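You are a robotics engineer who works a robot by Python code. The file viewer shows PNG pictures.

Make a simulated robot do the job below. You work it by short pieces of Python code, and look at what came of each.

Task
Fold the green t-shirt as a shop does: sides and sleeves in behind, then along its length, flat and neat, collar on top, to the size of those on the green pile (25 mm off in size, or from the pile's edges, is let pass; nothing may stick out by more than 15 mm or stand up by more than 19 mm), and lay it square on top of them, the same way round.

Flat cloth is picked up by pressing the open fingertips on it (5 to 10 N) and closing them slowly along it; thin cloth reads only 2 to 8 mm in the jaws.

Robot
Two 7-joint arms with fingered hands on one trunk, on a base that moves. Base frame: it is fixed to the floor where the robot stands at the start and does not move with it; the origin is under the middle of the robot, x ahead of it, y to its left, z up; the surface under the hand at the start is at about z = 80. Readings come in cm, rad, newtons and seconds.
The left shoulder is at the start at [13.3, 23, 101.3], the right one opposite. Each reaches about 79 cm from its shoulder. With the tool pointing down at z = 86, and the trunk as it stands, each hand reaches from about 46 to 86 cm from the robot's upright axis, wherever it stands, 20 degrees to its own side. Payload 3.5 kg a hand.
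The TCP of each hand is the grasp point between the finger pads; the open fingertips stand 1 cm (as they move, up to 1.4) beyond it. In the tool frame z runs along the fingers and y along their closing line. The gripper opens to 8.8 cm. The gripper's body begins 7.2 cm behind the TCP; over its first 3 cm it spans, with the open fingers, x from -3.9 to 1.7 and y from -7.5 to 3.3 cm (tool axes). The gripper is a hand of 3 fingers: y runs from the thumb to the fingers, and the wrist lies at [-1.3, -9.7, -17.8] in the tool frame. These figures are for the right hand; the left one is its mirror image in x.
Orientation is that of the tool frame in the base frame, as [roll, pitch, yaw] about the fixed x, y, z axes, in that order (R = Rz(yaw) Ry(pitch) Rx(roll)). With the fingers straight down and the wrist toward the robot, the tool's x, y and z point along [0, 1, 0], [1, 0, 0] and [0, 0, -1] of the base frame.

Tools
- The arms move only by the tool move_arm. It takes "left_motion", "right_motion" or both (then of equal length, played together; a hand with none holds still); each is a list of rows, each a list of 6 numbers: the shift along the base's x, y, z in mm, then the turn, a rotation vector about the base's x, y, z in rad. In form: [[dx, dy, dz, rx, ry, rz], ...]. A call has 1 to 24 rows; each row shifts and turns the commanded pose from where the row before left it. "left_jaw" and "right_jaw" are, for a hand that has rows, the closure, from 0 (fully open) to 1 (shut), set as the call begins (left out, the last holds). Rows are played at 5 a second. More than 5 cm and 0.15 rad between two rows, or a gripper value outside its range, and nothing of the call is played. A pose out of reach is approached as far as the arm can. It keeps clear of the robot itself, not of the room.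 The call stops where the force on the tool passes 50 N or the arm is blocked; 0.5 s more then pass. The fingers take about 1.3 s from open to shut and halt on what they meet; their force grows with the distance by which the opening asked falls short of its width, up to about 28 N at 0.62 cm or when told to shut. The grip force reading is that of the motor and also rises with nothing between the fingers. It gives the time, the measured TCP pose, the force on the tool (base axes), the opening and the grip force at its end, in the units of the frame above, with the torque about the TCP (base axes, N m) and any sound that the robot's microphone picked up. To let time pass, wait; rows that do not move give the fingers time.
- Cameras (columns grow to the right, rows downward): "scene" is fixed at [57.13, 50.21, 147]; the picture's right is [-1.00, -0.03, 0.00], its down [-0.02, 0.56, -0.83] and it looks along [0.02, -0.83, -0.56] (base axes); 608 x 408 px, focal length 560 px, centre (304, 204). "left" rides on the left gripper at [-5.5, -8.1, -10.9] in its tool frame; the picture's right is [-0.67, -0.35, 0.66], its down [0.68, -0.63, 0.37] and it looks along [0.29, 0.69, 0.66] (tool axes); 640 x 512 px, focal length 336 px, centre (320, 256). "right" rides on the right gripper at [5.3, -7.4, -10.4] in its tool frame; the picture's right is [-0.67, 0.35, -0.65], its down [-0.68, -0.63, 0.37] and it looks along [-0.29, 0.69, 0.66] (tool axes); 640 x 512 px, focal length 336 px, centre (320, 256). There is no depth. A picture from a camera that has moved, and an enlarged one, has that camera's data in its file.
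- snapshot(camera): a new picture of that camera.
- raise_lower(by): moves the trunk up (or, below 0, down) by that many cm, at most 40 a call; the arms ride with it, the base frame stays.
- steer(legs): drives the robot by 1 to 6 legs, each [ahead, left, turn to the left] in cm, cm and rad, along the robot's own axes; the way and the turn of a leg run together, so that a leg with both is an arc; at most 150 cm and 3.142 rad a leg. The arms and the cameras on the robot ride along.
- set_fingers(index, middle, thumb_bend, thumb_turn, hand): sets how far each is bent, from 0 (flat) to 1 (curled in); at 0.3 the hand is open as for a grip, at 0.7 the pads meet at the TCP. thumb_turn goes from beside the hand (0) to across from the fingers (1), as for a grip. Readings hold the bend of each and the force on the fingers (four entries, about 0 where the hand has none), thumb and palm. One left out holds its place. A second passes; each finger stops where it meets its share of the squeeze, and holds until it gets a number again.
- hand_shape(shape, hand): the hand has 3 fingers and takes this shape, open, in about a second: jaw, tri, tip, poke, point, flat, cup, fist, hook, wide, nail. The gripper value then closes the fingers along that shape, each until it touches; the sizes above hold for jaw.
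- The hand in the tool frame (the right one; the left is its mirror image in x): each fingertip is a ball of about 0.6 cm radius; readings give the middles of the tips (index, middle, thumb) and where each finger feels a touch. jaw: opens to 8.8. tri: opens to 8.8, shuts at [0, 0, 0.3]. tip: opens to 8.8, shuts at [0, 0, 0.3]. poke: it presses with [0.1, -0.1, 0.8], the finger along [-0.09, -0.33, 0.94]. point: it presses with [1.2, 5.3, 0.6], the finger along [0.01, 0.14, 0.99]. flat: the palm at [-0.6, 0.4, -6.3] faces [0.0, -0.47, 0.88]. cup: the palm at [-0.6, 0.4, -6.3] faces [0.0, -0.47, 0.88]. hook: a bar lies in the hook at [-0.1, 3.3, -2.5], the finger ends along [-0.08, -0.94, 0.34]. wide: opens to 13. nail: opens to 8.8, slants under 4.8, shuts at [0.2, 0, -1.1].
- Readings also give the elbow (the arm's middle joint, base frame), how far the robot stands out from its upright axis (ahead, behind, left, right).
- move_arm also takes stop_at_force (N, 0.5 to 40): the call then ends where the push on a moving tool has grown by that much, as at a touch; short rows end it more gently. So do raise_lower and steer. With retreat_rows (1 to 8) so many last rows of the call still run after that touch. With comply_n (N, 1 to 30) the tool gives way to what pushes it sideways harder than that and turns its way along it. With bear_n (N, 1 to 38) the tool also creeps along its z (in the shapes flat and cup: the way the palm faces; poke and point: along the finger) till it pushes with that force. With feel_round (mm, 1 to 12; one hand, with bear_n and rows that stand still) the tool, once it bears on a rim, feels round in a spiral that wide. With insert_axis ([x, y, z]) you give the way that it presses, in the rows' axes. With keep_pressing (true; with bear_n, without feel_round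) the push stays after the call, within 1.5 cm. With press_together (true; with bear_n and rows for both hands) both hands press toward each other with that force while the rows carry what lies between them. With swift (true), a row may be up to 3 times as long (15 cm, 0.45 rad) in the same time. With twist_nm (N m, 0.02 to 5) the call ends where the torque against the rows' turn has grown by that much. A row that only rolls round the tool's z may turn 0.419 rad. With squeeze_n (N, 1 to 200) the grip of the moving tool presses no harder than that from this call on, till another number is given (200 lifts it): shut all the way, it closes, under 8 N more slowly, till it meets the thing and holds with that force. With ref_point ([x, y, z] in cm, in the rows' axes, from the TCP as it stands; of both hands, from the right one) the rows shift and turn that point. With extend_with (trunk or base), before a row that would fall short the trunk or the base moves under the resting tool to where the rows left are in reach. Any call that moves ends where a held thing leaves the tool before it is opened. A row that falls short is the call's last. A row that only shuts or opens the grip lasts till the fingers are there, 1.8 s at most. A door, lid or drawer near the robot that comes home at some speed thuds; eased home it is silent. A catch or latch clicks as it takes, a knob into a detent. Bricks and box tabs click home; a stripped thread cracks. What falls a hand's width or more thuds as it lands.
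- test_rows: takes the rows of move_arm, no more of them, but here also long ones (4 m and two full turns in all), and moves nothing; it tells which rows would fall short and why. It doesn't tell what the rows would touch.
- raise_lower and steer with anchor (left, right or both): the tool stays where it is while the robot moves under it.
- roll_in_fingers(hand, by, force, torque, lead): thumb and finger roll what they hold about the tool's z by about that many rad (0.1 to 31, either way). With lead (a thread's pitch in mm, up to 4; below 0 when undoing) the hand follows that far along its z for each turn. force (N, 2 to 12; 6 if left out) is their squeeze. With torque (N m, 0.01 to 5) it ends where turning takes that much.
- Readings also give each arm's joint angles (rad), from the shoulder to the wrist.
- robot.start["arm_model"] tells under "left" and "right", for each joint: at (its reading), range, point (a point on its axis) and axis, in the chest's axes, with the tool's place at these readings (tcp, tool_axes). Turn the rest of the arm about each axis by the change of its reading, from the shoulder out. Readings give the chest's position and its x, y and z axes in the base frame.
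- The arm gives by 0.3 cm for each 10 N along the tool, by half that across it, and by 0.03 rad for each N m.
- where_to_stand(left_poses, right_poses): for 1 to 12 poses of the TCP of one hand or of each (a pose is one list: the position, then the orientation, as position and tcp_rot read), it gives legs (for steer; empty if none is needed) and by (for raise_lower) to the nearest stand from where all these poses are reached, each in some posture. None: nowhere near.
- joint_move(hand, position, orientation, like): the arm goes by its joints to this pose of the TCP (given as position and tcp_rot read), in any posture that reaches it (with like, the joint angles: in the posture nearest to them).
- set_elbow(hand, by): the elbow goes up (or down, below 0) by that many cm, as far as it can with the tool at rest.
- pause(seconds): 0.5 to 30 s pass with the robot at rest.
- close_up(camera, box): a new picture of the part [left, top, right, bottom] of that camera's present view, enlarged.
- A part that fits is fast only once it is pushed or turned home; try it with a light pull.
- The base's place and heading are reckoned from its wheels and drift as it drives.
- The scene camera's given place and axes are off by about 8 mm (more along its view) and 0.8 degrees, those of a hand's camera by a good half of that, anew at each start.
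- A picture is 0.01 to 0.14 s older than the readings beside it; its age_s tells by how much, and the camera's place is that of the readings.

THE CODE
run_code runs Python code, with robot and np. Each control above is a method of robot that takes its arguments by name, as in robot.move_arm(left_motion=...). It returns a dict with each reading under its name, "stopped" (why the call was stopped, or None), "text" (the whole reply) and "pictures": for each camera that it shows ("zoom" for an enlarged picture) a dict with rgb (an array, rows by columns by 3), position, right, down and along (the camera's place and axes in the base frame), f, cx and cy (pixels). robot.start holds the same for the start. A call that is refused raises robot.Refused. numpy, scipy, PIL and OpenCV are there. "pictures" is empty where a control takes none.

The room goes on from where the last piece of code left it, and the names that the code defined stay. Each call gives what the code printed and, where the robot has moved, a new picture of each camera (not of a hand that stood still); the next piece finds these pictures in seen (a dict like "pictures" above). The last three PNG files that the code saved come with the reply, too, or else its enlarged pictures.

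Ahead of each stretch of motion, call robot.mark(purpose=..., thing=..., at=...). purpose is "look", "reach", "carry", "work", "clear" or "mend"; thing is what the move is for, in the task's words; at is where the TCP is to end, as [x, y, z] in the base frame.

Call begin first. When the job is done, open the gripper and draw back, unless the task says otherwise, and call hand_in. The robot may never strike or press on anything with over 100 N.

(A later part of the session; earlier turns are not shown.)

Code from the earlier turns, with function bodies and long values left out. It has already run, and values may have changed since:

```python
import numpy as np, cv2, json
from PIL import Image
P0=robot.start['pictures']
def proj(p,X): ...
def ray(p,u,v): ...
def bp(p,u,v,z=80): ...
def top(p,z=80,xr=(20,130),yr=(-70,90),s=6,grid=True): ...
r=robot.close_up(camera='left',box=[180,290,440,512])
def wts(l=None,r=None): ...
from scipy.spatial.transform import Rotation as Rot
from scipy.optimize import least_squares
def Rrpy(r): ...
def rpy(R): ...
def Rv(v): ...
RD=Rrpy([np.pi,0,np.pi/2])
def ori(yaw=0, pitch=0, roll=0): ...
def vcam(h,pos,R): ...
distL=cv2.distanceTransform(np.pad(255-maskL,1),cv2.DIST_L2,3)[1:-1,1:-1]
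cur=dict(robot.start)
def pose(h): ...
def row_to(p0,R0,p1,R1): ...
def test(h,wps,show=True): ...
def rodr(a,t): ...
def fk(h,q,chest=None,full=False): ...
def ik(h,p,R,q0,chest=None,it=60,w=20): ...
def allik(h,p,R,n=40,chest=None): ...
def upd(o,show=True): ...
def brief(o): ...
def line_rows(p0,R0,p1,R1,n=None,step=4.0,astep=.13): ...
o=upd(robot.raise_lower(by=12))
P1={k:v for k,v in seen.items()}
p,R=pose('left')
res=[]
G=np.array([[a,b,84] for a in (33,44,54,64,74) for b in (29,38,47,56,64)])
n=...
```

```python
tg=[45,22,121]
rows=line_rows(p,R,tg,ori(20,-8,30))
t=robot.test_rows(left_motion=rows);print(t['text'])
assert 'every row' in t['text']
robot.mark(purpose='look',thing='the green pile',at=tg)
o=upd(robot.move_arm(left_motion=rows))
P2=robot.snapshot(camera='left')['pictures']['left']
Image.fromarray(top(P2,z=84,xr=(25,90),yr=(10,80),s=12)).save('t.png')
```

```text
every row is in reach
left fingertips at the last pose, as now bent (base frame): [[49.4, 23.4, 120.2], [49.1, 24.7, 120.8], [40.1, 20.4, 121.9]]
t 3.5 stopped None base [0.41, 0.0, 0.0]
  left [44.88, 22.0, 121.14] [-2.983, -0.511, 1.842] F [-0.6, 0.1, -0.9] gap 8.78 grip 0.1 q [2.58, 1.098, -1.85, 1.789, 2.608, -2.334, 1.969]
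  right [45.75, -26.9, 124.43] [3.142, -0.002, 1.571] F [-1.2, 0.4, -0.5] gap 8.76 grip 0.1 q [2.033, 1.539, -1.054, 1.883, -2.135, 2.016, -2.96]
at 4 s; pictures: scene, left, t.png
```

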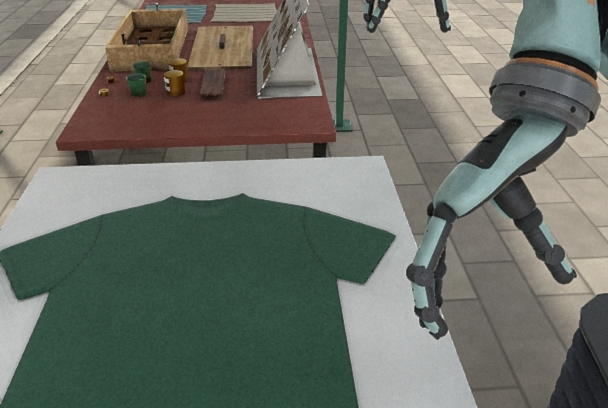

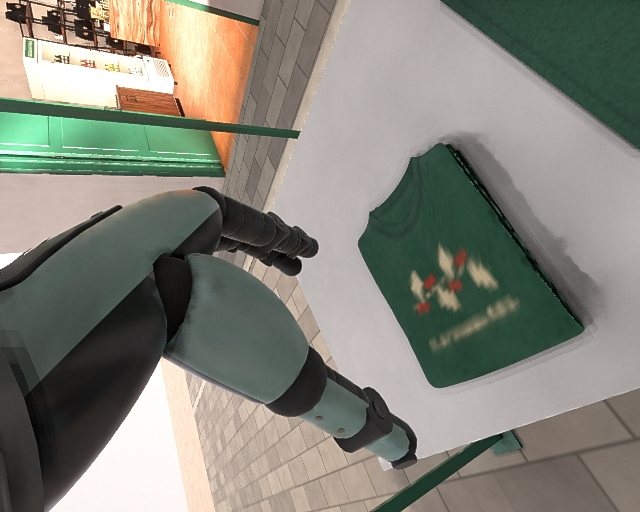

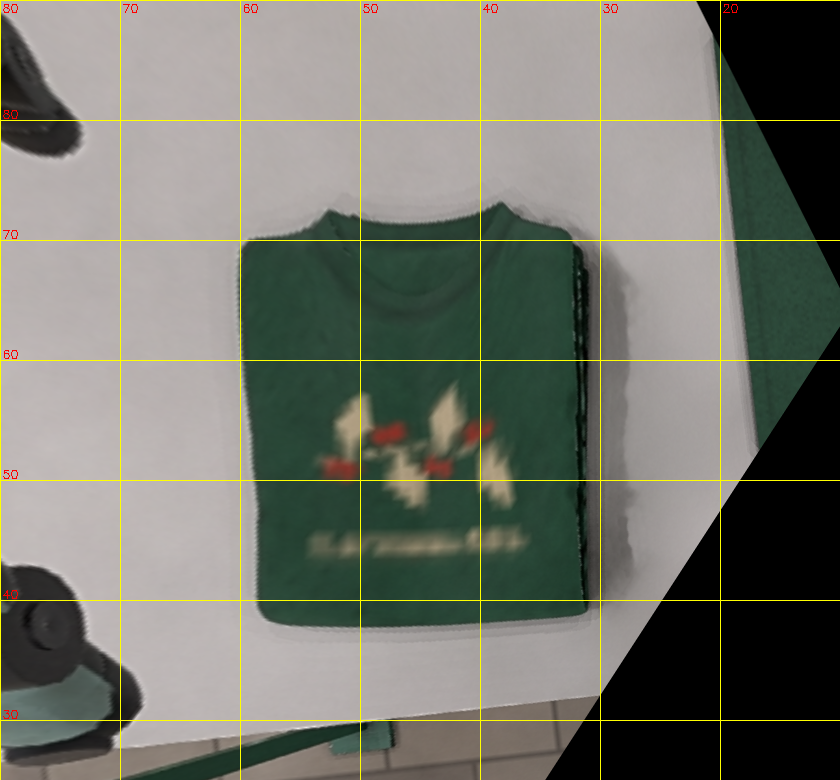

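```python
Z2=robot.close_up(camera='left',box=[330,120,660-20,400])['pictures']['zoom']
Z2b=robot.close_up(camera='left',box=[400,120,540,232])['pictures']['zoom']
Z2c=robot.close_up(camera='left',box=[500,250,640,362])['pictures']['zoom']
Z0=r['pictures']['zoom']
# plane sweep on the print
def ncc(a,b,m):
    a=a[m]-a[m].mean();b=b[m]-b[m].mean();return (a*b).sum()/np.sqrt((a*a).sum()*(b*b).sum())
for name,Q in (('Z0',Z0),('P1',P1['left'])):
  out=[]
  for z in np.arange(81,90,.5):
    A=top(Z2,z,(44,56),(40,56),10,False).astype(float);B=top(Q,z,(44,56),(40,56),10,False).astype(float)
    m=(B.sum(2)>0)&(B[...,2]<B[...,1]*0.93)
    m=cv2.erode(m.astype(np.uint8),np.ones((7,7)))>0
    out.append((z,round(ncc(A[...,0],B[...,0],m),2)))
  print(name,out)
```

```text
Z0 [(np.float64(81.0), np.float64(0.89)), (np.float64(81.5), np.float64(0.95)), (np.float64(82.0), np.float64(0.98)), (np.float64(82.5), np.float64(0.99)), (np.float64(83.0), np.float64(0.97)), (np.float64(83.5), np.float64(0.93)), (np.float64(84.0), np.float64(0.87)), (np.float64(84.5), np.float64(0.8)), (np.float64(85.0), np.float64(0.73)), (np.float64(85.5), np.float64(0.65)), (np.float64(86.0), np.float64(0.56)), (np.float64(86.5), np.float64(0.49)), (np.float64(87.0), np.float64(0.42)), (np.float64(87.5), np.float64(0.34)), (np.float64(88.0), np.float64(0.28)), (np.float64(88.5), np.float64(0.27)), (np.float64(89.0), np.float64(0.28)), (np.float64(89.5), np.float64(0.29))]
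P1 [(np.float64(81.0), np.float64(0.97)), (np.float64(81.5), np.float64(0.97)), (np.float64(82.0), np.float64(0.98)), (np.float64(82.5), np.float64(0.98)), (np.float64(83.0), np.float64(0.98)), (np.float64(83.5), np.float64(0.98)), (np.float64(84.0), np.float64(0.98)), (np.float64(84.5), np.float64(0.98)), (np.float64(85.0), np.float64(0.97)), (np.float64(85.5), np.float64(0.97)), (np.float64(86.0), np.float64(0.97)), (np.float64(86.5), np.float64(0.96)), (np.float64(87.0), np.float64(0.95)), (np.float64(87.5), np.float64(0.94)), (np.float64(88.0), np.float64(0.93)), (np.float64(88.5), np.float64(0.92)), (np.float64(89.0), np.float64(0.91)), (np.float64(89.5), np.float64(0.9))]
at 4 s; pictures: 068_zoom.png, 069_zoom.png, 070_zoom.png
```

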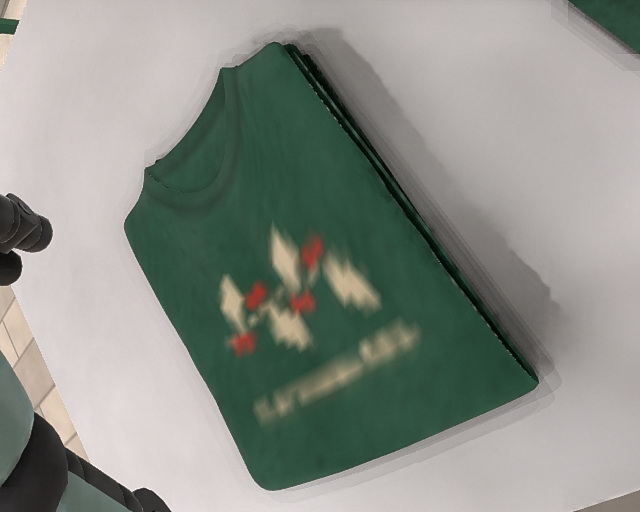

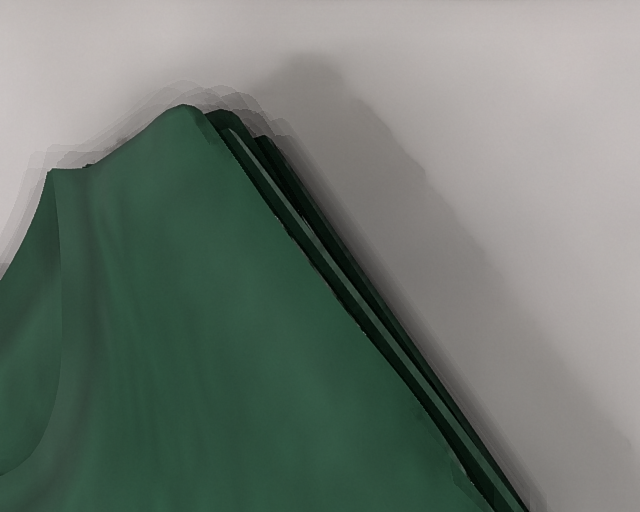

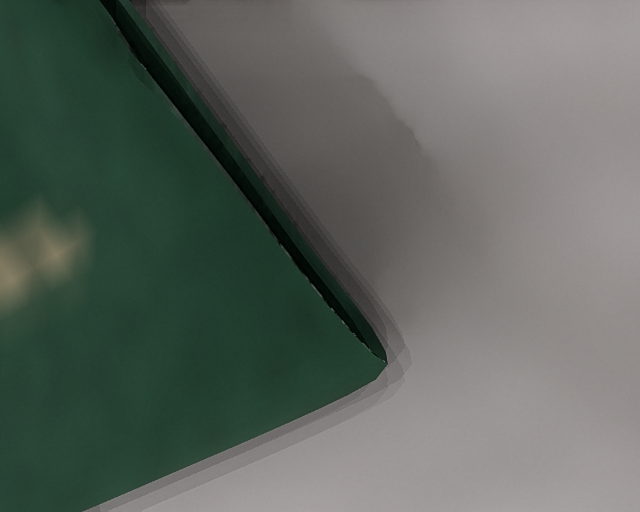

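```python
def green(rgb):
    a=rgb.astype(float);return (a[...,1]-a[...,0])/(a.sum(2)+30)
from scipy.ndimage import map_coordinates, gaussian_filter
def edge_pts(p,a,b,n=30,w=5,t0=.08,t1=.92):
    # subpixel dark/bright edge between a and b
    g=gaussian_filter(p['rgb'][...,0].astype(float),.6)
    a=np.array(a,float);b=np.array(b,float);d=(b-a)/np.linalg.norm(b-a);nn=np.array([-d[1],d[0]]);out=[]
    s=np.arange(-w,w+.01,.25)
    for t in np.linspace(t0,t1,n):
        c=a+(b-a)*t;pp=c+s[:,None]*nn
        v=map_coordinates(g,[pp[:,1],pp[:,0]],order=1,mode='nearest');gr=np.abs(np.gradient(v));k=gr.argmax()
        lo=max(0,k-5);hi=k+6;out.append(c+nn*(s[lo:hi]*gr[lo:hi]).sum()/gr[lo:hi].sum())
    return np.array(out)
def fitl(P):
    l=cv2.fitLine(P.astype(np.float32),cv2.DIST_HUBER,0.5,.01,.01).ravel();return l[2:],l[:2]
def corner(p,c,a,b,L=25):
    c=np.array(c,float);ls=[]
    for e in (a,b):
        d=np.array(e,float)-c;d=d/np.linalg.norm(d)*min(L,np.linalg.norm(d));ls.append(fitl(edge_pts(p,c,c+d,20,3,.25,.95)))
    t=np.linalg.solve(np.c_[ls[0][1],-ls[1][1]],ls[1][0]-ls[0][0]);return ls[0][0]+t[0]*ls[0][1]+.5
obs=[]
def add(cam,p,name,c,a,b): 
    u=corner(p,c,a,b);obs.append((cam,p,name,u));print(cam,name,c,u.round(1))
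s=P0['scene']
add('scene',s,'SNt',(395,235),(305,207),(364,283));add('scene',s,'SNl',(364,283),(395,235),(337,278));add('scene',s,'AN',(337,278),(364,283),(358,407))
add('scene',s,'SFl',(18,299),(0,255),(48,292));add('scene',s,'AF',(48,292),(18,299),(0,402))
s=P0['right']
add('right',s,'SNl',(104,346),(145,321),(165,485));add('right',s,'AN',(145,321),(104,346),(0,232));add('right',s,'SNt',(166,486),(104,346),(198,470))
add('right',s,'AF',(289,129),(162,0),(290,113));add('right',s,'SFl',(290,113),(289,129),(341,141));add('right',s,'SFt',(341,141),(290,113),(354,200))
s=P1['right']
add('right',s,'SNl',(84,362),(120,340),(135,475));add('right',s,'AN',(120,340),(84,362),(0,269));add('right',s,'SNt',(136,476),(84,362),(200,438))
add('right',s,'AF',(261,158),(97,5),(262,143));add('right',s,'SFl',(262,143),(261,158),(312,163));add('right',s,'SFt',(312,163),(262,143),(322,220));add('right',s,'HF',(97,5),(0,32),(261,158))
s=P0['left']
add('left',s,'HF',(300,196),(463,376),(426,34));add('left',s,'HN',(463,376),(300,196),(639,209));add('left',s,'SFl',(407,37),(426,34),(417,0));add('left',s,'AF',(426,34),(407,37),(300,196))
s=P1['left']
add('left',s,'HF',(334,220),(496,387),(450,76));add('left',s,'HN',(496,387),(334,220),(639,256));add('left',s,'SFl',(432,77),(450,76),(446,26));add('left',s,'AF',(450,76),(432,77),(334,220));add('left',s,'SFt',(446,26),(432,77),(497,0))
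def adj(p,c):
    # c: rotvec(3) and shift(3) in the camera's own axes
    M=np.c_[p['right'],p['down'],p['along']];M2=M@Rv(c[:3]);q=dict(p);q['right'],q['down'],q['along']=M2.T;q['position']=p['position']+M@c[3:];return q
def bundle(obs,zfix,extra=None):
    names=sorted({o[2] for o in obs});X0=[]
    for nme in names:
        o=[o for o in obs if o[2]==nme][0];X0+=list(bp(o[1],*o[3],zfix.get(nme,82)))
    def un(x):return dict(scene=x[:6],left=x[6:12],right=x[12:18]),dict(zip(names,x[18:].reshape(-1,3)))
    def f(x):
        C,X=un(x);r=[]
        for cam,p,nme,u in obs:r+=list((proj(adj(p,C[cam]),X[nme])[0]-u)/(.7*max(1,p['f']/560)))
        for cam,(sa,sp) in dict(scene=(.8,.7),left=(.45,.4),right=(.45,.4)).items(): r+=list(C[cam][:3]/np.radians(sa*.7))+list(C[cam][3:]/(sp*.7))
        for nme in names:
            if nme in zfix:r.append((X[nme][2]-zfix[nme])/.15)
        return np.array(r)
    sol=least_squares(f,np.r_[np.zeros(18),X0],loss='soft_l1');return un(sol.x)+(sol,)
zf={n:80.3 for n in 'SNt SNl AN SFl AF SFt HF HN'.split()}
CAL,XS,sol=bundle(obs,zf)
print({k:np.r_[np.degrees(v[:3]),v[3:]].round(2) for k,v in CAL.items()});print({k:v.round(1) for k,v in XS.items()});print(sol.fun.round(1))
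```

```text
scene SNt (395, 235) [397.6 234.7]
scene SNl (364, 283) [364.3 284.9]
scene AN (337, 278) [336.5 277.9]
scene SFl (18, 299) [ 17.9 302.2]
scene AF (48, 292) [ 50.2 291.9]
right SNl (104, 346) [102.2 346.8]
right AN (145, 321) [146.3 321.5]
right SNt (166, 486) [166.3 487.5]
right AF (289, 129) [288.5 129.9]
right SFl (290, 113) [289.6 111.9]
right SFt (341, 141) [341.1 139.6]
right SNl (84, 362) [ 83.1 362.5]
right AN (120, 340) [121.6 340. ]
right SNt (136, 476) [135.  477.3]
right AF (261, 158) [261.5 159.8]
right SFl (262, 143) [262.8 142.5]
right SFt (312, 163) [313.  163.9]
right HF (97, 5) [95.7  4.7]
left HF (300, 196) [299.6 197.3]
left HN (463, 376) [462.4 377. ]
left SFl (407, 37) [405.6  40.3]
left AF (426, 34) [427.4  34.1]
left HF (334, 220) [333.  220.4]
left HN (496, 387) [495.1 388.5]
left SFl (432, 77) [430.8  79.7]
left AF (450, 76) [451.8  75.9]
left SFt (446, 26) [446.4  24.6]
{'scene': array([-0.11, -0.27, -0.02,  0.12, -0.07, -0.39]), 'left': array([ 0.14,  0.26,  0.13,  0.06, -0.01, -0.45]), 'right': array([-0.22, -0.08, -0.08, -0.03, -0.15,  0.34])}
{'AF': array([103.4, -19.3,  80.2]), 'AN': array([ 53.9, -24.5,  80.3]), 'HF': array([98.8, 22. , 80.3]), 'HN': array([49.2, 16.5, 80.3]), 'SFl': array([107.9, -16.7,  80.4]), 'SFt': array([118.1, -29.5,  80.3]), 'SNl': array([ 49.1, -22.9,  80.2]), 'SNt': array([ 41.9, -37.3,  80.3])}
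[-0.4  0.2  0.3 -0.2  0.5  0.  -0.5 -0.5  0.2  0.5 -0.  -0.2  0.3 -0.2
  0.1  0.1  0.7 -0.3 -0.1  0.8  0.4  0.1  0.1 -0.1 -0.1  0.  -0.2  0.1
 -1.  -1.2 -1.  -0.  -0.1 -0.1  0.2  0.5 -0.5  0.3 -0.2  0.   0.1  0.
  0.5 -0.8 -0.1  0.2  0.2 -0.1 -0.   0.2  0.  -0.2  0.   0.2 -0.2 -0.5
 -0.   0.3 -0.1 -0.8  0.5  0.8  0.4  0.2 -0.  -1.6 -0.7 -0.3 -0.2 -0.1
 -0.5  1.2 -0.6 -0.2  0.3 -0.   0.4  0.1 -0.3  0.2]
at 4 s; pictures: none, as the robot has not moved
```

```python
def cal(p,cam): 
    return adj(p,CAL[cam])
def calz(z,full,cam):
    # zoom picture shares axes with the camera
    return adj(z,CAL[cam])
print({k:v for k,v in Z2.items() if k!='rgb'});print({k:v for k,v in P2.items() if k!='rgb'})
out=[]
for z in np.arange(81,85,.25):
    A=top(cal(Z2,'left'),z,(44,56),(40,56),10,False).astype(float);B=top(cal(Z0,'left'),z,(44,56),(40,56),10,False).astype(float)
    m=(B.sum(2)>0)&(B[...,2]<B[...,1]*0.93);m=cv2.erode(m.astype(np.uint8),np.ones((7,7)))>0
    out.append((float(z),float(round(ncc(A[...,0],B[...,0],m),3))))
print(out)
def topg(p,z,xr,yr,s,g=5):
    im=top(p,z,xr,yr,s,False);ov=im.copy()
    for x in range(int(np.ceil(xr[0]/g))*g,int(xr[1])+1,g):
        r=int(round((xr[1]-x)*s));cv2.line(ov,(0,r),(im.shape[1],r),(255,255,0),1)
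    for y in range(int(np.ceil(yr[0]/g))*g,int(yr[1])+1,g):
        c=int(round((yr[1]-y)*s));cv2.line(ov,(c,0),(c,im.shape[0]),(255,255,0),1)
    im=(im*.7+ov*.3).astype(np.uint8)
    for x in range(int(np.ceil(xr[0]/g))*g,int(xr[1])+1,g): cv2.putText(im,str(x),(2,int(round((xr[1]-x)*s))-2),0,0.4,(255,0,0),1)
    for y in range(int(np.ceil(yr[0]/g))*g,int(yr[1])+1,g): cv2.putText(im,str(y),(int(round((yr[1]-y)*s))+2,12),0,0.4,(255,0,0),1)
    return im
def save(im,n): Image.fromarray(im).save(n)
save(topg(cal(Z2,'left'),82.5,(33,79),(25,67),20),'pile.png')
save(topg(cal(P1['scene'],'scene'),80.3,(35,125),(-70,5),10),'sh.png')
```

```text
{'position': array([ 41.6 ,  10.03, 129.05]), 'right': array([-0.3524, -0.4047, -0.8438]), 'down': array([-0.8484,  0.5189,  0.1055]), 'along': array([ 0.3952,  0.753 , -0.5261]), 'f': 614.6, 'cx': 54.9, 'cy': 248.7, 'age_s': 0.041}
{'position': array([ 41.6 ,  10.03, 129.05]), 'right': array([-0.3524, -0.4047, -0.8438]), 'down': array([-0.8484,  0.5189,  0.1055]), 'along': array([ 0.3952,  0.753 , -0.5261]), 'f': 336.1, 'cx': 320.0, 'cy': 256.0, 'age_s': 0.041}
[(81.0, 0.662), (81.25, 0.698), (81.5, 0.735), (81.75, 0.774), (82.0, 0.812), (82.25, 0.848), (82.5, 0.881), (82.75, 0.909), (83.0, 0.934), (83.25, 0.955), (83.5, 0.969), (83.75, 0.975), (84.0, 0.973), (84.25, 0.965), (84.5, 0.951), (84.75, 0.931)]
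at 4 s; pictures: pile.png, sh.png
```

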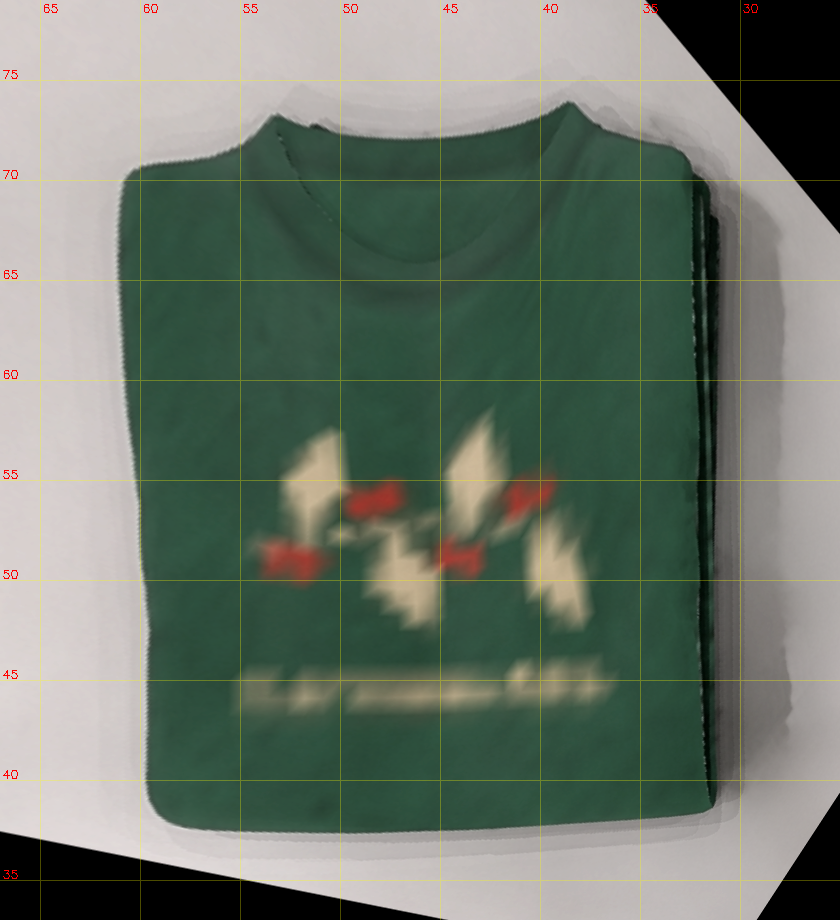

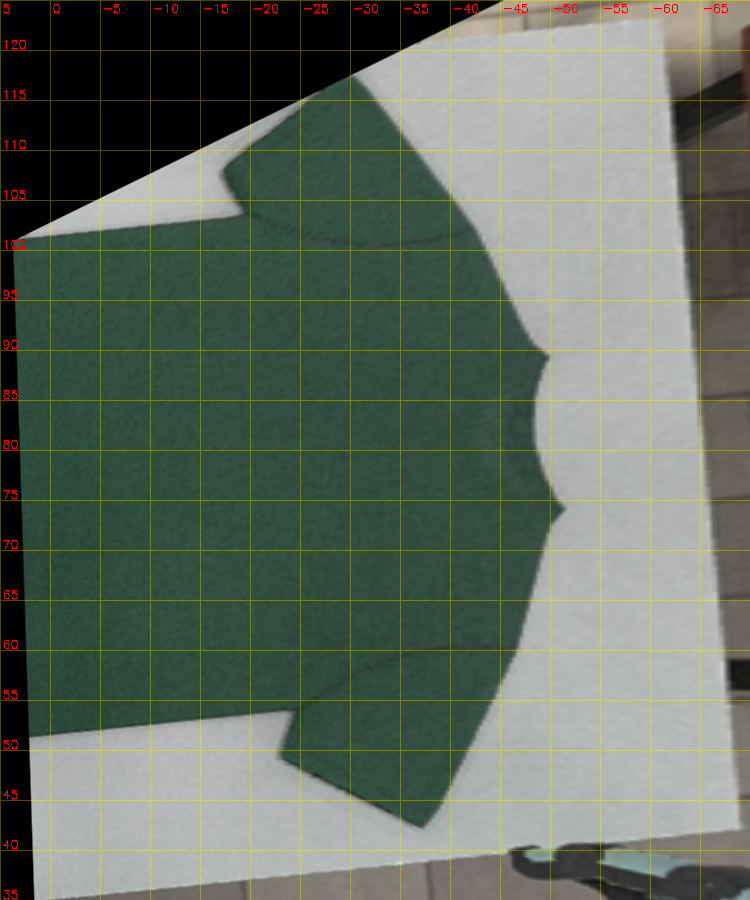

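```python
def branch(q): return (int(np.sign(q[4])),int(np.sign(q[5])),int(np.sign(q[6])))
def summary(h,p,R,n=30,chest=None,zmin=92):
    S_={}
    for m,q,el in allik(h,p,R,n,chest):
        if el[2]<zmin: continue
        b=branch(q)
        if b not in S_: S_[b]=(round(m,2),q.round(1),int(el[2]))
    return S_
for h,y in (('right',-30),('left',14)):
  for x,z,pit in ((32,84,0),(40,84,0),(48,81,0),(55,100,-10),(70,83,-20),(74,81,0),(78,81,0)):
    print(h,x,z,pit,summary(h,[x,y,z],ori(6,pit)))
```

```text
right 32 84 0 {}
right 40 84 0 {(1, -1, 1): (np.float64(0.16), array([ 0.3,  1.4, -0.4,  2.4,  1. , -1.2,  1.3]), 106), (1, 1, 1): (np.float64(0.07), array([ 2. , -0.3,  2.5,  2.4,  2.1,  1.7,  0.6]), 113), (-1, -1, -1): (np.float64(0.04), array([ 2. , -0.3,  2.5,  2.4, -0. , -1.7, -1.6]), 114), (1, -1, -1): (np.float64(0.03), array([ 1.9, -0.4,  2.4,  2.4,  0. , -1.8, -1.4]), 111), (-1, 1, -1): (np.float64(0.03), array([ 0.6,  1.6, -0.9,  2.4, -2.8,  1. , -2.2]), 112)}
right 48 81 0 {(1, -1, 1): (np.float64(0.47), array([ 0.5,  1.3, -0.7,  2. ,  1. , -1.2,  1.2]), 103), (-1, 1, -1): (np.float64(0.12), array([ 0.7,  1.3, -0.8,  2. , -2.7,  1.1, -2.4]), 106), (-1, -1, -1): (np.float64(0.1), array([ 1.9, -0.3,  2.4,  2. , -0.1, -1.5, -1.4]), 111), (1, 1, 1): (np.float64(0.04), array([ 1.9, -0.2,  2.5,  2. ,  2.2,  1.4,  0.8]), 114)}
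right 55 100 -10 {(1, -1, 1): (np.float64(0.76), array([ 1.5,  1.4, -1.3,  1.8,  1.9, -1.4,  1. ]), 119), (1, 1, 1): (np.float64(0.18), array([ 2.1, -0.2,  2. ,  1.8,  1.4,  1.7,  1.4]), 118), (-1, -1, -1): (np.float64(0.14), array([ 1.9, -0.3,  1.8,  1.8, -0.6, -1.9, -0.6]), 115), (-1, 1, -1): (np.float64(0.07), array([-0.9,  2.5,  1. ,  1.6, -1.5,  0.9, -2.9]), 127), (-1, 1, 1): (np.float64(0.06), array([ 1. ,  1. , -0.3,  1.7, -2.8,  2.1,  2.9]), 105)}
right 70 83 -20 {}
right 74 81 0 {}
right 78 81 0 {}
left 32 84 0 {}
left 40 84 0 {(1, -1, 1): (np.float64(0.14), array([ 1.9,  0.9, -2.2,  2.4,  1. , -1.5,  2.8]), 121), (1, 1, -1): (np.float64(0.03), array([ 0.9,  0.9, -1.1,  2.4,  2.8,  2.1, -2.3]), 99)}
left 48 81 0 {(1, -1, 1): (np.float64(0.47), array([ 0.7,  0.7, -0.8,  2. ,  0.9, -1.9,  1.8]), 94), (-1, 1, -1): (np.float64(0.06), array([ 2. ,  0.7, -2.4,  2. , -2.8,  1.1, -1. ]), 123), (1, 1, -1): (np.float64(0.03), array([ 0.7,  0.7, -0.8,  2. ,  2.8,  1.9, -2.6]), 93)}
left 55 100 -10 {(1, -1, 1): (np.float64(0.75), array([ 1.7,  1. , -1.2,  1.8,  1.8, -1.7,  1.8]), 118), (-1, 1, -1): (np.float64(0.74), array([ 2. ,  1. , -1.7,  1.8, -2.1,  1.4, -2.2]), 125), (1, 1, 1): (np.float64(0.1), array([ 1.2, -0.3,  0.4,  1.7,  1.3,  2.8,  1.8]), 97)}
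left 70 83 -20 {}
left 74 81 0 {(-1, 1, -1): (np.float64(0.16), array([ 1.5,  0.2, -1.4,  0.2, -2. ,  0.8, -2.8]), 106), (-1, -1, 1): (np.float64(0.16), array([ 1.6,  0. ,  2.1,  0.2, -1.8, -0.7,  0.5]), 106), (1, -1, 1): (np.float64(0.16), array([ 1.5,  0.2, -0.9,  0.2,  1. , -0.9,  0.8]), 106), (1, 1, -1): (np.float64(0.03), array([ 1.4,  0.1,  0.1,  0.1,  2.8,  0.9, -3. ]), 107)}
left 78 81 0 {}
at 4 s; pictures: none, as the robot has not moved
```

```python
a=robot.close_up(camera='right',box=[60,330,250,482])
b=robot.close_up(camera='scene',box=[310,215,420,295])
c=robot.close_up(camera='right',box=[60,330,140,394])
```

```text
at 4 s; pictures: 071_zoom.png, 072_zoom.png, 073_zoom.png
```

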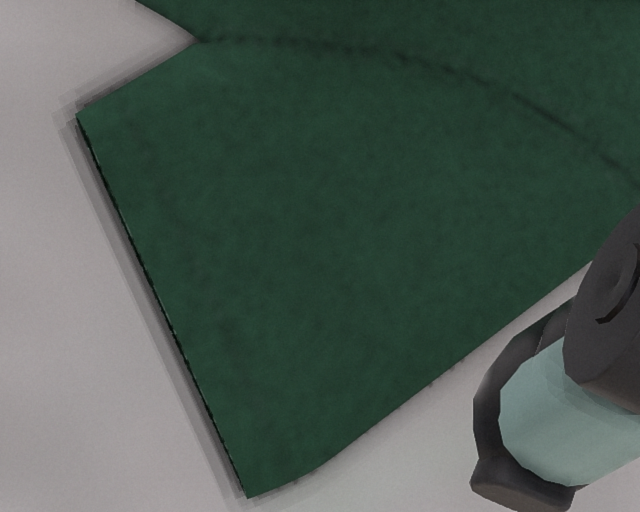

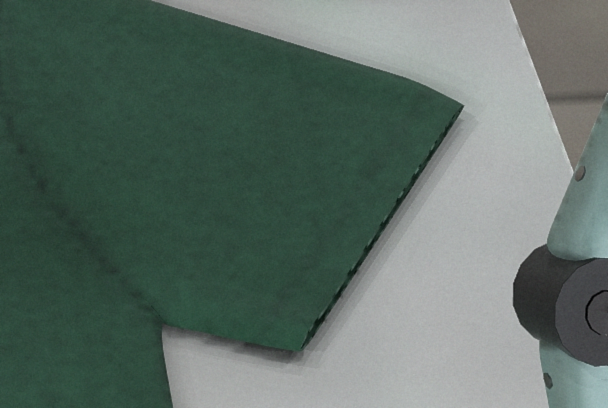

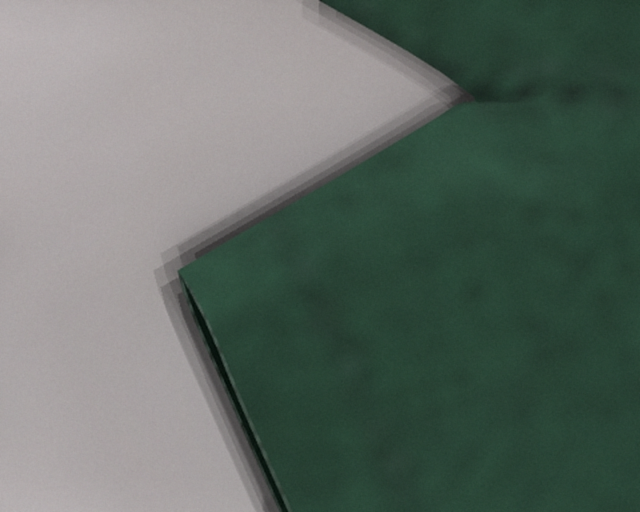

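```python
C0=(XS['HF'][:2]+XS['HN'][:2])/2
vv=(XS['HF'][:2]-XS['HN'][:2])+(XS['AF'][:2]-XS['AN'][:2])+(XS['SFt'][:2]-XS['SNt'][:2]);vv/=np.linalg.norm(vv);uu=np.array([vv[1],-vv[0]])
def W(s,v,z): return np.r_[C0+s*uu+v*vv,z]
def SV(p): d=np.array(p)[:2]-C0;return np.array([d@uu,d@vv])
print(C0,vv,np.degrees(np.arctan2(vv[1],vv[0])),{k:SV(v).round(1) for k,v in XS.items()})
PL=W(2.9,-21.9,88);PR=W(51.8,-33.7,90)
RL=ori(-34);RR=ori(8)
print(PL,PR)
qs=[a for a in allik('right',PR,RR,60) if branch(a[1])==(1,-1,1) and a[2][2]>104]
for a in qs[:6]:print(round(a[0],2),a[1].round(2),a[2].round(0))
p,R=pose('left');rowsL=line_rows(p,R,PL,RL)
print(len(rowsL),robot.test_rows(left_motion=rowsL)['text'])
```

```text
[74.00147339 19.2461247 ] [0.99447206 0.10500155] 6.027255733546645 {'AF': array([41.4, 25.1]), 'AN': array([ 41.3, -24.6]), 'HF': array([-0.2, 25. ]), 'HN': array([  0.2, -25. ]), 'SFl': array([39.3, 29.9]), 'SFt': array([53.1, 38.8]), 'SNl': array([ 39.3, -29.2]), 'SNt': array([ 52.9, -37.9])}
[52.52703979 14.06262183 88.        ] [ 45.92684519 -35.80608009  90.        ]
0.4 [ 0.25  1.3  -0.08  2.11  1.4  -1.35  0.91] [ 12. -53. 104.]
0.39 [ 0.34  1.53 -0.31  2.12  1.37 -1.08  0.96] [ 12. -54. 111.]
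0.39 [ 0.34  1.53 -0.31  2.12  1.37 -1.08  0.97] [ 12. -54. 111.]
0.39 [ 0.37  1.57 -0.36  2.12  1.36 -1.05  0.98] [ 13. -54. 112.]
0.39 [ 0.39  1.58 -0.39  2.12  1.36 -1.02  0.98] [ 13. -54. 113.]
0.38 [ 0.48  1.64 -0.52  2.13  1.34 -0.95  1.  ] [ 13. -54. 114.]
9 every row is in reach
left fingertips at the last pose, as now bent (base frame): [[56.2, 11.0, 88.0], [57.0, 12.1, 87.9], [48.2, 17.0, 88.1]]
at 4 s; pictures: scene
```

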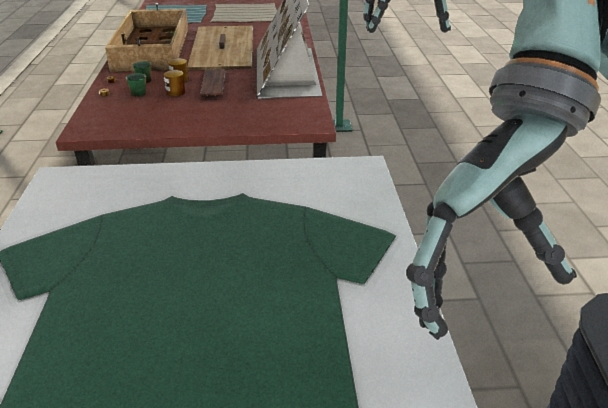

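```python
q0=np.array(cur['right_joint angles']);q1=qs[1][1]
for t_ in np.linspace(0,1,9): print(fk('right',q0+(q1-q0)*t_)[0].round(0),end=' ')
robot.mark(purpose='reach',thing='near sleeve of the green t-shirt',at=[float(a) for a in PR])
try:
    o=upd(robot.joint_move(hand='right',position=[float(a) for a in PR],orientation=[float(a) for a in rpy(RR)],like=[float(a) for a in q1]))
    robot.mark(purpose='reach',thing='near hem corner of the green t-shirt',at=[float(a) for a in PL])
    o=upd(robot.move_arm(left_motion=rowsL,left_jaw=0.49));print(o['text'])
except robot.Refused as e: print('REF',e)
```

```text
[ 45. -27. 125.] [ 45. -20. 121.] [ 44. -14. 122.] [ 46. -12. 126.] [ 51. -15. 127.] [ 57. -22. 123.] [ 59. -29. 112.] [ 55. -34. 100.] [ 46. -36.  90.] t 7.9 stopped None base [0.41, 0.0, 0.0]
  left [44.83, 21.98, 121.2] [-2.981, -0.511, 1.841] F [-1.3, 1.1, -1.1] gap 8.78 grip 0.0 q [2.581, 1.098, -1.85, 1.787, 2.611, -2.337, 1.969]
  right [45.9, -35.82, 90.03] [-3.138, 0.002, 1.709] F [0.6, 1.5, -0.6] gap 8.78 grip 0.0 q [0.34, 1.566, -0.323, 2.136, 1.367, -1.065, 0.984]
t 10.9 stopped None base [0.41, 0.0, 0.0]
  left [52.42, 14.18, 88.12] [-3.14, -0.005, 0.981] F [-0.3, -1.3, -0.2] gap 4.43 grip 0.0 q [1.386, 1.14, -1.374, 1.948, 1.281, -0.941, 0.995]
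  right [45.89, -35.77, 90.04] [-3.138, 0.002, 1.709] F [0.5, 1.4, -0.6] gap 8.78 grip 0.0 q [0.34, 1.56, -0.326, 2.136, 1.361, -1.065, 0.983]
time_s: 10.9
left_position: [52.42, 14.18, 88.12]
left_tcp_rot: [-3.14, -0.005, 0.981]
left_force: [-0.3, -1.3, -0.2]
left_moment: [0.26, -0.06, 0.21]
left_finger_gap: 4.43
left_grip_force: 0.0
left_shape: jaw
left_bend: [0.5, 0.5, 0.5, 1.0]
left_finger forces: [0.1, 0.0, 0.0, 0.0, 0.0, 0.0]
left_fingertips: [[-0.52, 2.81, 0.41], [0.87, 2.77, 0.33], [0.03, -2.91, 0.3]]
left_joint angles: [1.386, 1.14, -1.374, 1.948, 1.281, -0.941, 0.995]
left_elbow: [30.0, 44.2, 113.2]
right_position: [45.89, -35.77, 90.04]
right_tcp_rot: [-3.138, 0.002, 1.709]
right_force: [0.5, 1.4, -0.6]
right_moment: [-0.1, 0.0, -0.06]
right_finger_gap: 8.78
right_grip_force: 0.0
right_shape: jaw
right_bend: [0.3, 0.3, 0.3, 0.97]
right_finger forces: [0.0, 0.0, 0.0, 0.1, 0.0, 0.1]
right_fingertips: [[0.49, 4.91, 0.24], [-0.86, 5.05, 0.32], [-0.07, -4.99, 0.07]]
right_joint angles: [0.34, 1.56, -0.326, 2.136, 1.361, -1.065, 0.983]
right_elbow: [12.3, -53.7, 112.0]
left joints allow a turn about the tool's z of: [2.269, -1.396]
trunk travel left (down, up): [-21.0, 24.5]
robot x, y, heading: [0.41, 0.0, 0.0]
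stands out: [58.0, 23.0, 51.0, 60.0]
chest position: [2.08, -0.07, 113.28]
chest axes: [[0.9871, 0.0001, -0.1603], [0.0, 1.0, 0.0006], [0.1603, -0.0006, 0.9871]]
at 11 s; pictures: scene, right, left
```

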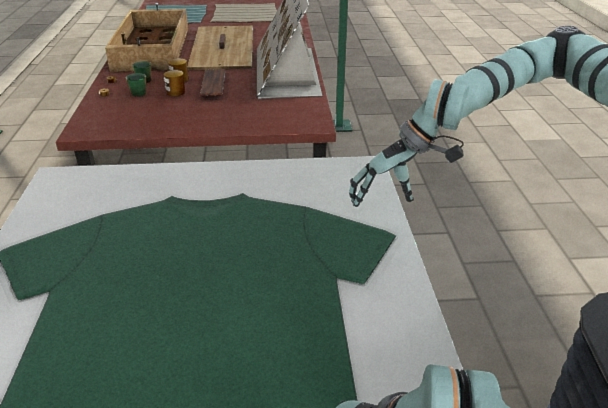

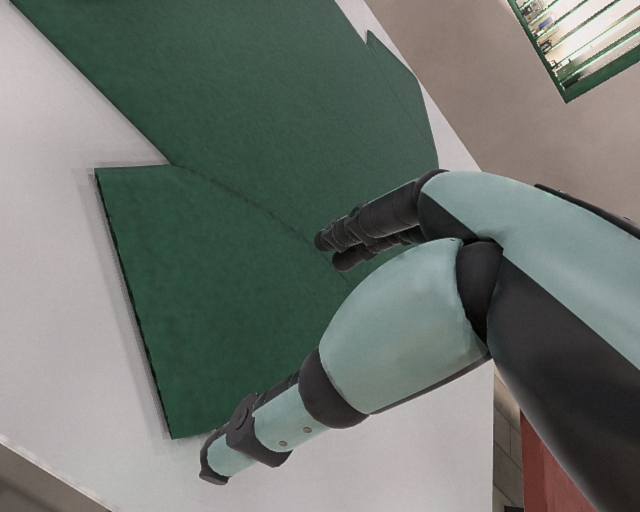

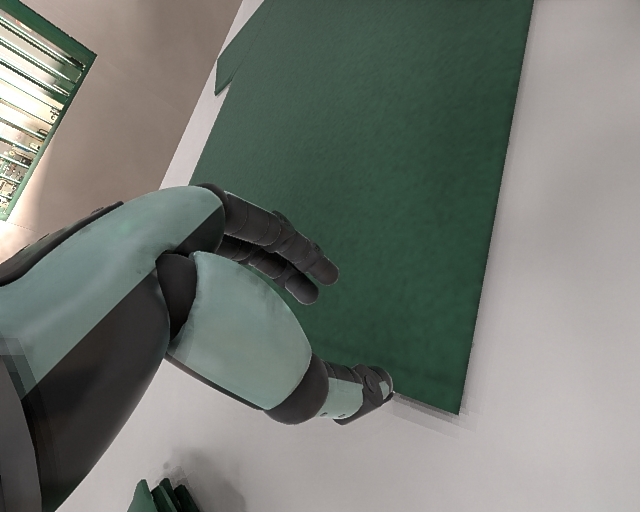

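```python
P3={k:v for k,v in seen.items()}
obs=[]
def addm(cam,p,name,u): obs.append((cam,p,name,np.array(u,float)))
def edge_pts(p,a,b,n=30,w=5,t0=.08,t1=.92):
    rgb=p['rgb'].astype(float)
    g=gaussian_filter(rgb[...,1]-0.5*(rgb[...,0]+rgb[...,2]),.5)*0+gaussian_filter(rgb[...,0],.5)
    a=np.array(a,float);b=np.array(b,float);d=(b-a)/np.linalg.norm(b-a);nn=np.array([-d[1],d[0]]);out=[]
    s=np.arange(-w,w+.01,.25)
    for t in np.linspace(t0,t1,n):
        c=a+(b-a)*t;pp=c+s[:,None]*nn
        v=map_coordinates(g,[pp[:,1],pp[:,0]],order=1,mode='nearest');gr=np.abs(np.gradient(np.log(v+10)));k=gr.argmax()
        lo=max(0,k-4);hi=k+5;out.append(c+nn*(s[lo:hi]*gr[lo:hi]).sum()/gr[lo:hi].sum())
    return np.array(out)
def add(cam,p,name,c,a,b): 
    u=corner(p,c,a,b)
    if np.linalg.norm(u-np.array(c))>2.5: u=np.array(c)+.5
    obs.append((cam,p,name,u))
s=P0['scene']
add('scene',s,'SNt',(395,235),(305,207),(364,283));add('scene',s,'SNl',(364,283),(395,235),(337,278));add('scene',s,'AN',(337,278),(364,283),(358,407))
add('scene',s,'SFl',(18,299),(0,255),(48,292));add('scene',s,'AF',(48,292),(18,299),(0,402))
s=P0['right']
add('right',s,'SNl',(104,346),(145,321),(165,485));add('right',s,'AN',(145,321),(104,346),(0,232));add('right',s,'SNt',(166,486),(104,346),(198,470))
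add('right',s,'AF',(289,129),(162,0),(290,113));add('right',s,'SFl',(290,113),(289,129),(341,141));add('right',s,'SFt',(341,141),(290,113),(354,200))
s=P1['right']
add('right',s,'SNl',(84,362),(120,340),(135,475));add('right',s,'AN',(120,340),(84,362),(0,269));add('right',s,'SNt',(136,476),(84,362),(200,438))
add('right',s,'AF',(261,158),(97,5),(262,143));add('right',s,'SFl',(262,143),(261,158),(312,163));add('right',s,'SFt',(312,163),(262,143),(322,220));add('right',s,'HF',(97,5),(0,32),(261,158))
s=P0['left']
add('left',s,'HF',(300,196),(463,376),(426,34));add('left',s,'HN',(463,376),(300,196),(639,209));add('left',s,'SFl',(407,37),(426,34),(417,0));add('left',s,'AF',(426,34),(407,37),(300,196))
s=P1['left']
add('left',s,'HF',(334,220),(496,387),(450,76));add('left',s,'HN',(496,387),(334,220),(639,256));add('left',s,'SFl',(432,77),(450,76),(446,26));add('left',s,'AF',(450,76),(432,77),(334,220));add('left',s,'SFt',(446,26),(432,77),(497,0))
s=P3['right']
add('right',s,'SNl',(94,168),(172,164),(172,439));add('right',s,'AN',(172,164),(94,168),(10,0));add('right',s,'SNt',(172,439),(94,168),(208,433))
s=P3['left']
add('left',s,'HN',(459,415),(396,393),(533,0));add('left',s,'SFl',(215,96),(218,58),(232,84))
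zf={n:80.3 for n in 'SNt SNl AN SFl AF SFt HF HN'.split()}
CAL,XS,sol=bundle(obs,zf)
print({k:np.r_[np.degrees(v[:3]),v[3:]].round(2) for k,v in CAL.items()});print({k:v.round(2) for k,v in XS.items()});print(sol.fun.round(1))
Zp=robot.close_up(camera='left',box=[110,432,210,512])['pictures']['zoom']
a=robot.close_up(camera='left',box=[260,230,480,440])
```

```text
{'scene': array([-0.15, -0.34, -0.05,  0.05, -0.02, -0.39]), 'left': array([ 0.09,  0.25,  0.07,  0.01, -0.11, -0.12]), 'right': array([ 0.05, -0.09,  0.01, -0.2 , -0.08,  0.63])}
{'AF': array([103.76, -18.96,  80.17]), 'AN': array([ 54.1 , -24.31,  80.17]), 'HF': array([98.74, 22.07, 80.39]), 'HN': array([49.48, 16.49, 80.29]), 'SFl': array([108.  , -16.59,  80.41]), 'SFt': array([118.11, -29.15,  80.3 ]), 'SNl': array([ 49.27, -22.74,  80.3 ]), 'SNt': array([ 42.2 , -37.02,  80.37])}
[-0.2  0.1  0.  -0.1  0.6 -0.  -0.3 -0.3 -0.1  0.4  0.4 -0.5  0.1 -0.5
  0.5 -0.8 -0.2 -3.1 -0.2 -0.   0.3  0.  -0.3  0.3 -1.2  0.6 -0.3 -0.4
 -0.7  0.   0.2  0.5 -0.1 -0.1  0.3  1.5 -0.8  0.4 -0.3 -0.2 -0.6  0.4
  0.2 -0.9 -0.3  0.5  0.3  0.2 -0.2  0.2  0.4 -0.8  0.1  0.2 -0.1  0.1
  0.7 -0.1 -0.3  0.5  0.  -0.   1.5 -0.2 -0.3 -0.6 -0.1  0.1 -0.  -0.8
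  0.3  0.8  0.2  0.  -0.4 -0.4  0.2 -0.3  0.  -0.7 -0.3  2.3 -0.8 -0.9
  0.6 -0.1  0.7 -0.  -0.   0.5]
at 11 s; pictures: 079_zoom.png, 080_zoom.png
```

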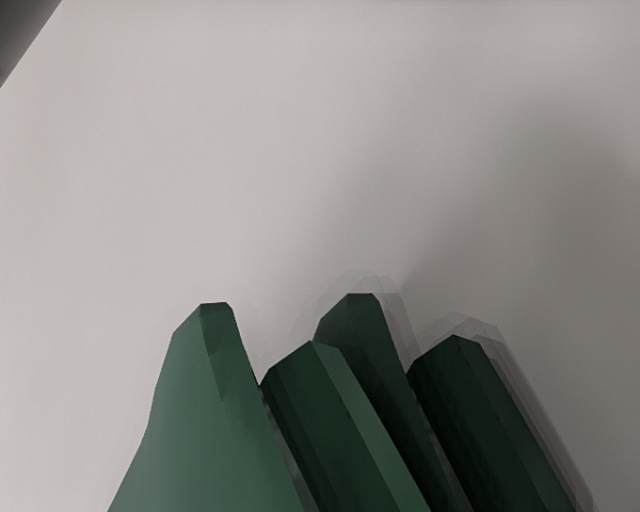

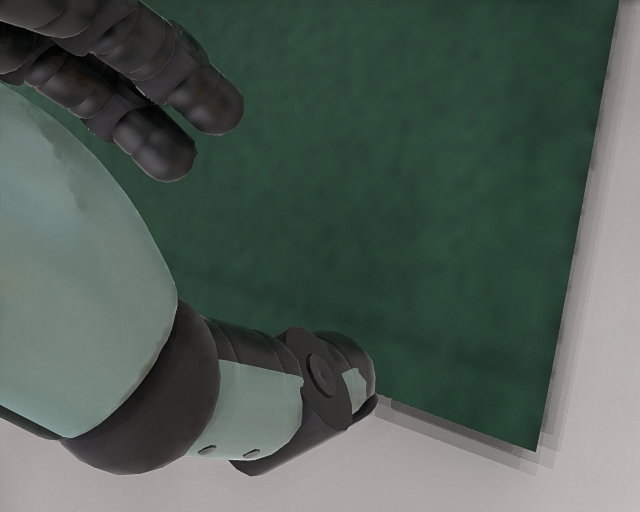

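```python
C0=(XS['HF'][:2]+XS['HN'][:2])/2
def fl(a): return [float(x) for x in a]
ZR=[0.0]*6
def both(tl=None,tr=None,n=None,step=4.0,astep=.13):
    kw={};N=1
    for h,t in(('left',tl),('right',tr)):
        if t is not None: N=max(N,len(line_rows(*pose(h),t[0],t[1],None,step,astep)))
    N=n or N
    for h,t in(('left',tl),('right',tr)):
        if t is not None: kw[h+'_motion']=line_rows(*pose(h),t[0],t[1],N)
    return kw
gl=np.array([52.88,13.97,82.3]);gr=np.array([46.66,-35.45,82.3])
robot.mark(purpose='reach',thing='near hem corner and sleeve of the green t-shirt',at=[46.7,-35.5,81])
o=upd(robot.move_arm(**both((gl,RL),(gr,RR),n=4),left_jaw=.49,right_jaw=.49))
o=upd(robot.move_arm(left_motion=[ZR]*6,right_motion=[ZR]*6,bear_n=7));print(o['text'])
```

```text
t 12.2 stopped None base [0.41, 0.0, 0.0]
  left [52.9, 13.9, 82.32] [-3.14, 0.0, 0.976] F [0.9, -1.5, -0.4] gap 4.43 grip 0.1 q [1.271, 1.054, -1.384, 1.85, 1.134, -0.857, 0.976]
  right [46.68, -35.5, 82.22] [3.14, 0.002, 1.71] F [0.2, 0.7, -0.5] gap 3.65 grip 0.1 q [0.316, 1.351, -0.433, 2.032, 1.124, -1.019, 0.944]
t 13.9 stopped None base [0.41, 0.0, 0.0]
  left [52.91, 13.95, 81.1] [3.135, 0.0, 0.976] F [1.3, -2.1, 8.7] gap 4.45 grip 0.1 q [1.241, 1.033, -1.384, 1.822, 1.096, -0.833, 0.969]
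  right [46.68, -35.45, 81.2] [3.136, 0.004, 1.71] F [1.2, 0.9, 7.2] gap 4.48 grip 0.2 q [0.314, 1.319, -0.447, 2.007, 1.093, -1.009, 0.932]
time_s: 13.9
left_position: [52.91, 13.95, 81.1]
left_tcp_rot: [3.135, 0.0, 0.976]
left_force: [1.3, -2.1, 8.7]
left_mean force: [1.21, -1.71, 2.18]
left_moment: [0.2, -0.12, 0.16]
left_finger_gap: 4.45
left_grip_force: 0.1
left_shape: jaw
left_bend: [0.5, 0.5, 0.5, 1.0]
left_finger forces: [0.0, 0.1, 0.0, 0.0, 0.0, 0.0]
left_fingertips: [[-0.51, 2.8, 0.33], [0.87, 2.77, 0.33], [-0.02, -2.93, 0.22]]
left_joint angles: [1.241, 1.033, -1.384, 1.822, 1.096, -0.833, 0.969]
left_elbow: [30.3, 43.1, 108.5]
right_position: [46.68, -35.45, 81.2]
right_tcp_rot: [3.136, 0.004, 1.71]
right_force: [1.2, 0.9, 7.2]
right_mean force: [0.82, 0.76, 2.46]
right_moment: [-0.14, 0.04, 0.1]
right_finger_gap: 4.48
right_grip_force: 0.2
right_shape: jaw
right_bend: [0.49, 0.5, 0.5, 1.0]
right_finger forces: [0.0, 0.1, 0.0, 0.0, 0.0, 0.1]
right_fingertips: [[0.51, 2.84, 0.34], [-0.87, 2.85, 0.35], [-0.02, -2.84, 0.14]]
right_joint angles: [0.314, 1.319, -0.447, 2.007, 1.093, -1.009, 0.932]
right_elbow: [12.8, -52.4, 104.5]
left joints allow a turn about the tool's z of: [0.175, -1.396]
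right joints allow a turn about the tool's z of: [1.396, -4.712]
trunk travel left (down, up): [-21.0, 24.5]
robot x, y, heading: [0.41, 0.0, 0.0]
stands out: [58.0, 23.0, 50.0, 60.0]
chest position: [1.88, -0.03, 113.31]
chest axes: [[0.9874, 0.0001, -0.1582], [0.0, 1.0, 0.0003], [0.1582, -0.0003, 0.9874]]
at 14 s; pictures: scene, right, left
```

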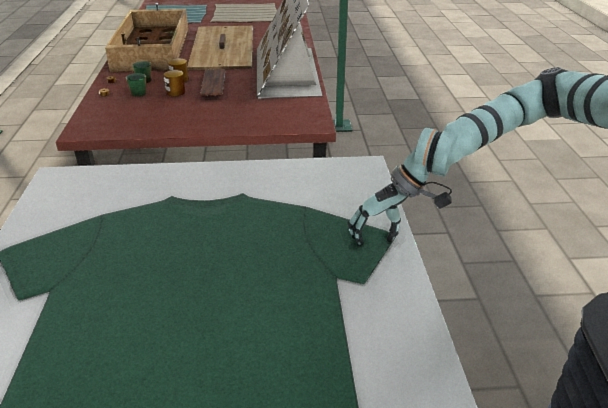

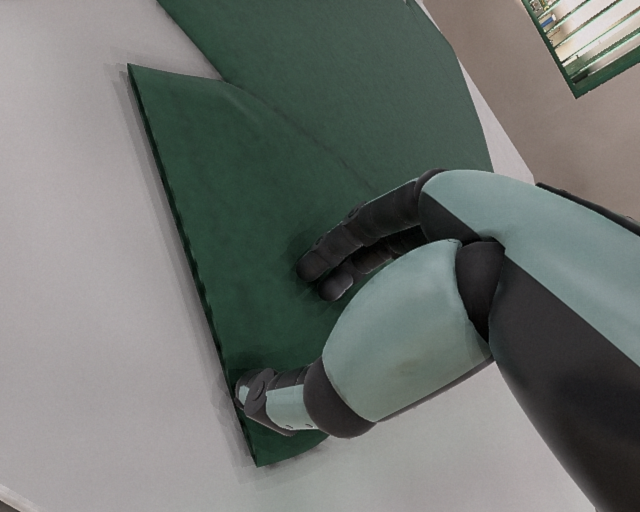

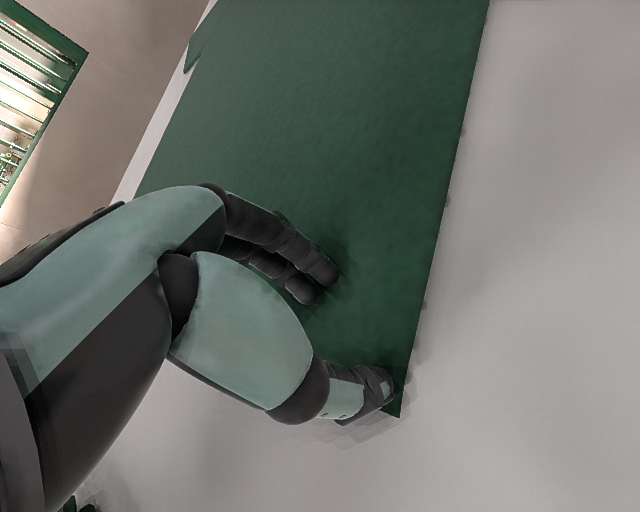

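```python
robot.mark(purpose='work',thing='pinch up the near side of the green t-shirt',at=[46.7,-35.5,81.2])
o=upd(robot.move_arm(left_motion=[ZR]*8,right_motion=[ZR]*8,bear_n=7,left_jaw=1,right_jaw=1,squeeze_n=7));print(o['text'])
```

```text
t 16.2 stopped None base [0.41, 0.0, 0.0]
  left [52.96, 13.89, 81.17] [3.136, 0.0, 0.976] F [1.9, -3.6, 7.9] gap 0.0 grip 0.0 q [1.244, 1.033, -1.384, 1.82, 1.103, -0.833, 0.967]
  right [46.66, -35.41, 81.29] [3.138, 0.004, 1.71] F [-0.3, 1.4, 8.3] gap 0.0 grip 0.0 q [0.316, 1.321, -0.447, 2.011, 1.096, -1.012, 0.935]
time_s: 16.2
left_position: [52.96, 13.89, 81.17]
left_tcp_rot: [3.136, 0.0, 0.976]
left_force: [1.9, -3.6, 7.9]
left_mean force: [2.23, -3.5, 7.24]
left_moment: [0.27, -0.03, 0.11]
left_finger_gap: 0.0
left_grip_force: 0.0
left_shape: jaw
left_bend: [0.68, 0.7, 0.7, 1.0]
left_finger forces: [0.0, 0.0, 0.0, 0.1, 0.0, 0.0]
left_fingertips: [[-0.57, 0.53, 0.47], [0.82, 0.49, 0.49], [0.05, -0.78, 0.37]]
left_joint angles: [1.244, 1.033, -1.384, 1.82, 1.103, -0.833, 0.967]
left_elbow: [30.4, 43.0, 108.5]
right_position: [46.66, -35.41, 81.29]
right_tcp_rot: [3.138, 0.004, 1.71]
right_force: [-0.3, 1.4, 8.3]
right_mean force: [0.55, 1.42, 7.3]
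right_moment: [-0.19, 0.12, -0.08]
right_finger_gap: 0.0
right_grip_force: 0.0
right_shape: jaw
right_bend: [0.7, 0.7, 0.68, 1.0]
right_finger forces: [0.1, 0.0, 0.1, 0.1, 0.0, 0.0]
right_fingertips: [[0.39, 0.15, 0.34], [-0.91, 0.42, 0.38], [-0.09, -1.28, 0.44]]
right_joint angles: [0.316, 1.321, -0.447, 2.011, 1.096, -1.012, 0.935]
right_elbow: [12.8, -52.4, 104.6]
left joints allow a turn about the tool's z of: [0.175, -1.396]
right joints allow a turn about the tool's z of: [1.396, -4.712]
trunk travel left (down, up): [-21.0, 24.5]
robot x, y, heading: [0.41, 0.0, 0.0]
stands out: [57.0, 23.0, 50.0, 60.0]
chest position: [1.89, -0.04, 113.3]
chest axes: [[0.9874, 0.0, -0.1584], [0.0001, 1.0, 0.0003], [0.1584, -0.0003, 0.9874]]
at 16 s; pictures: scene, right, left
```

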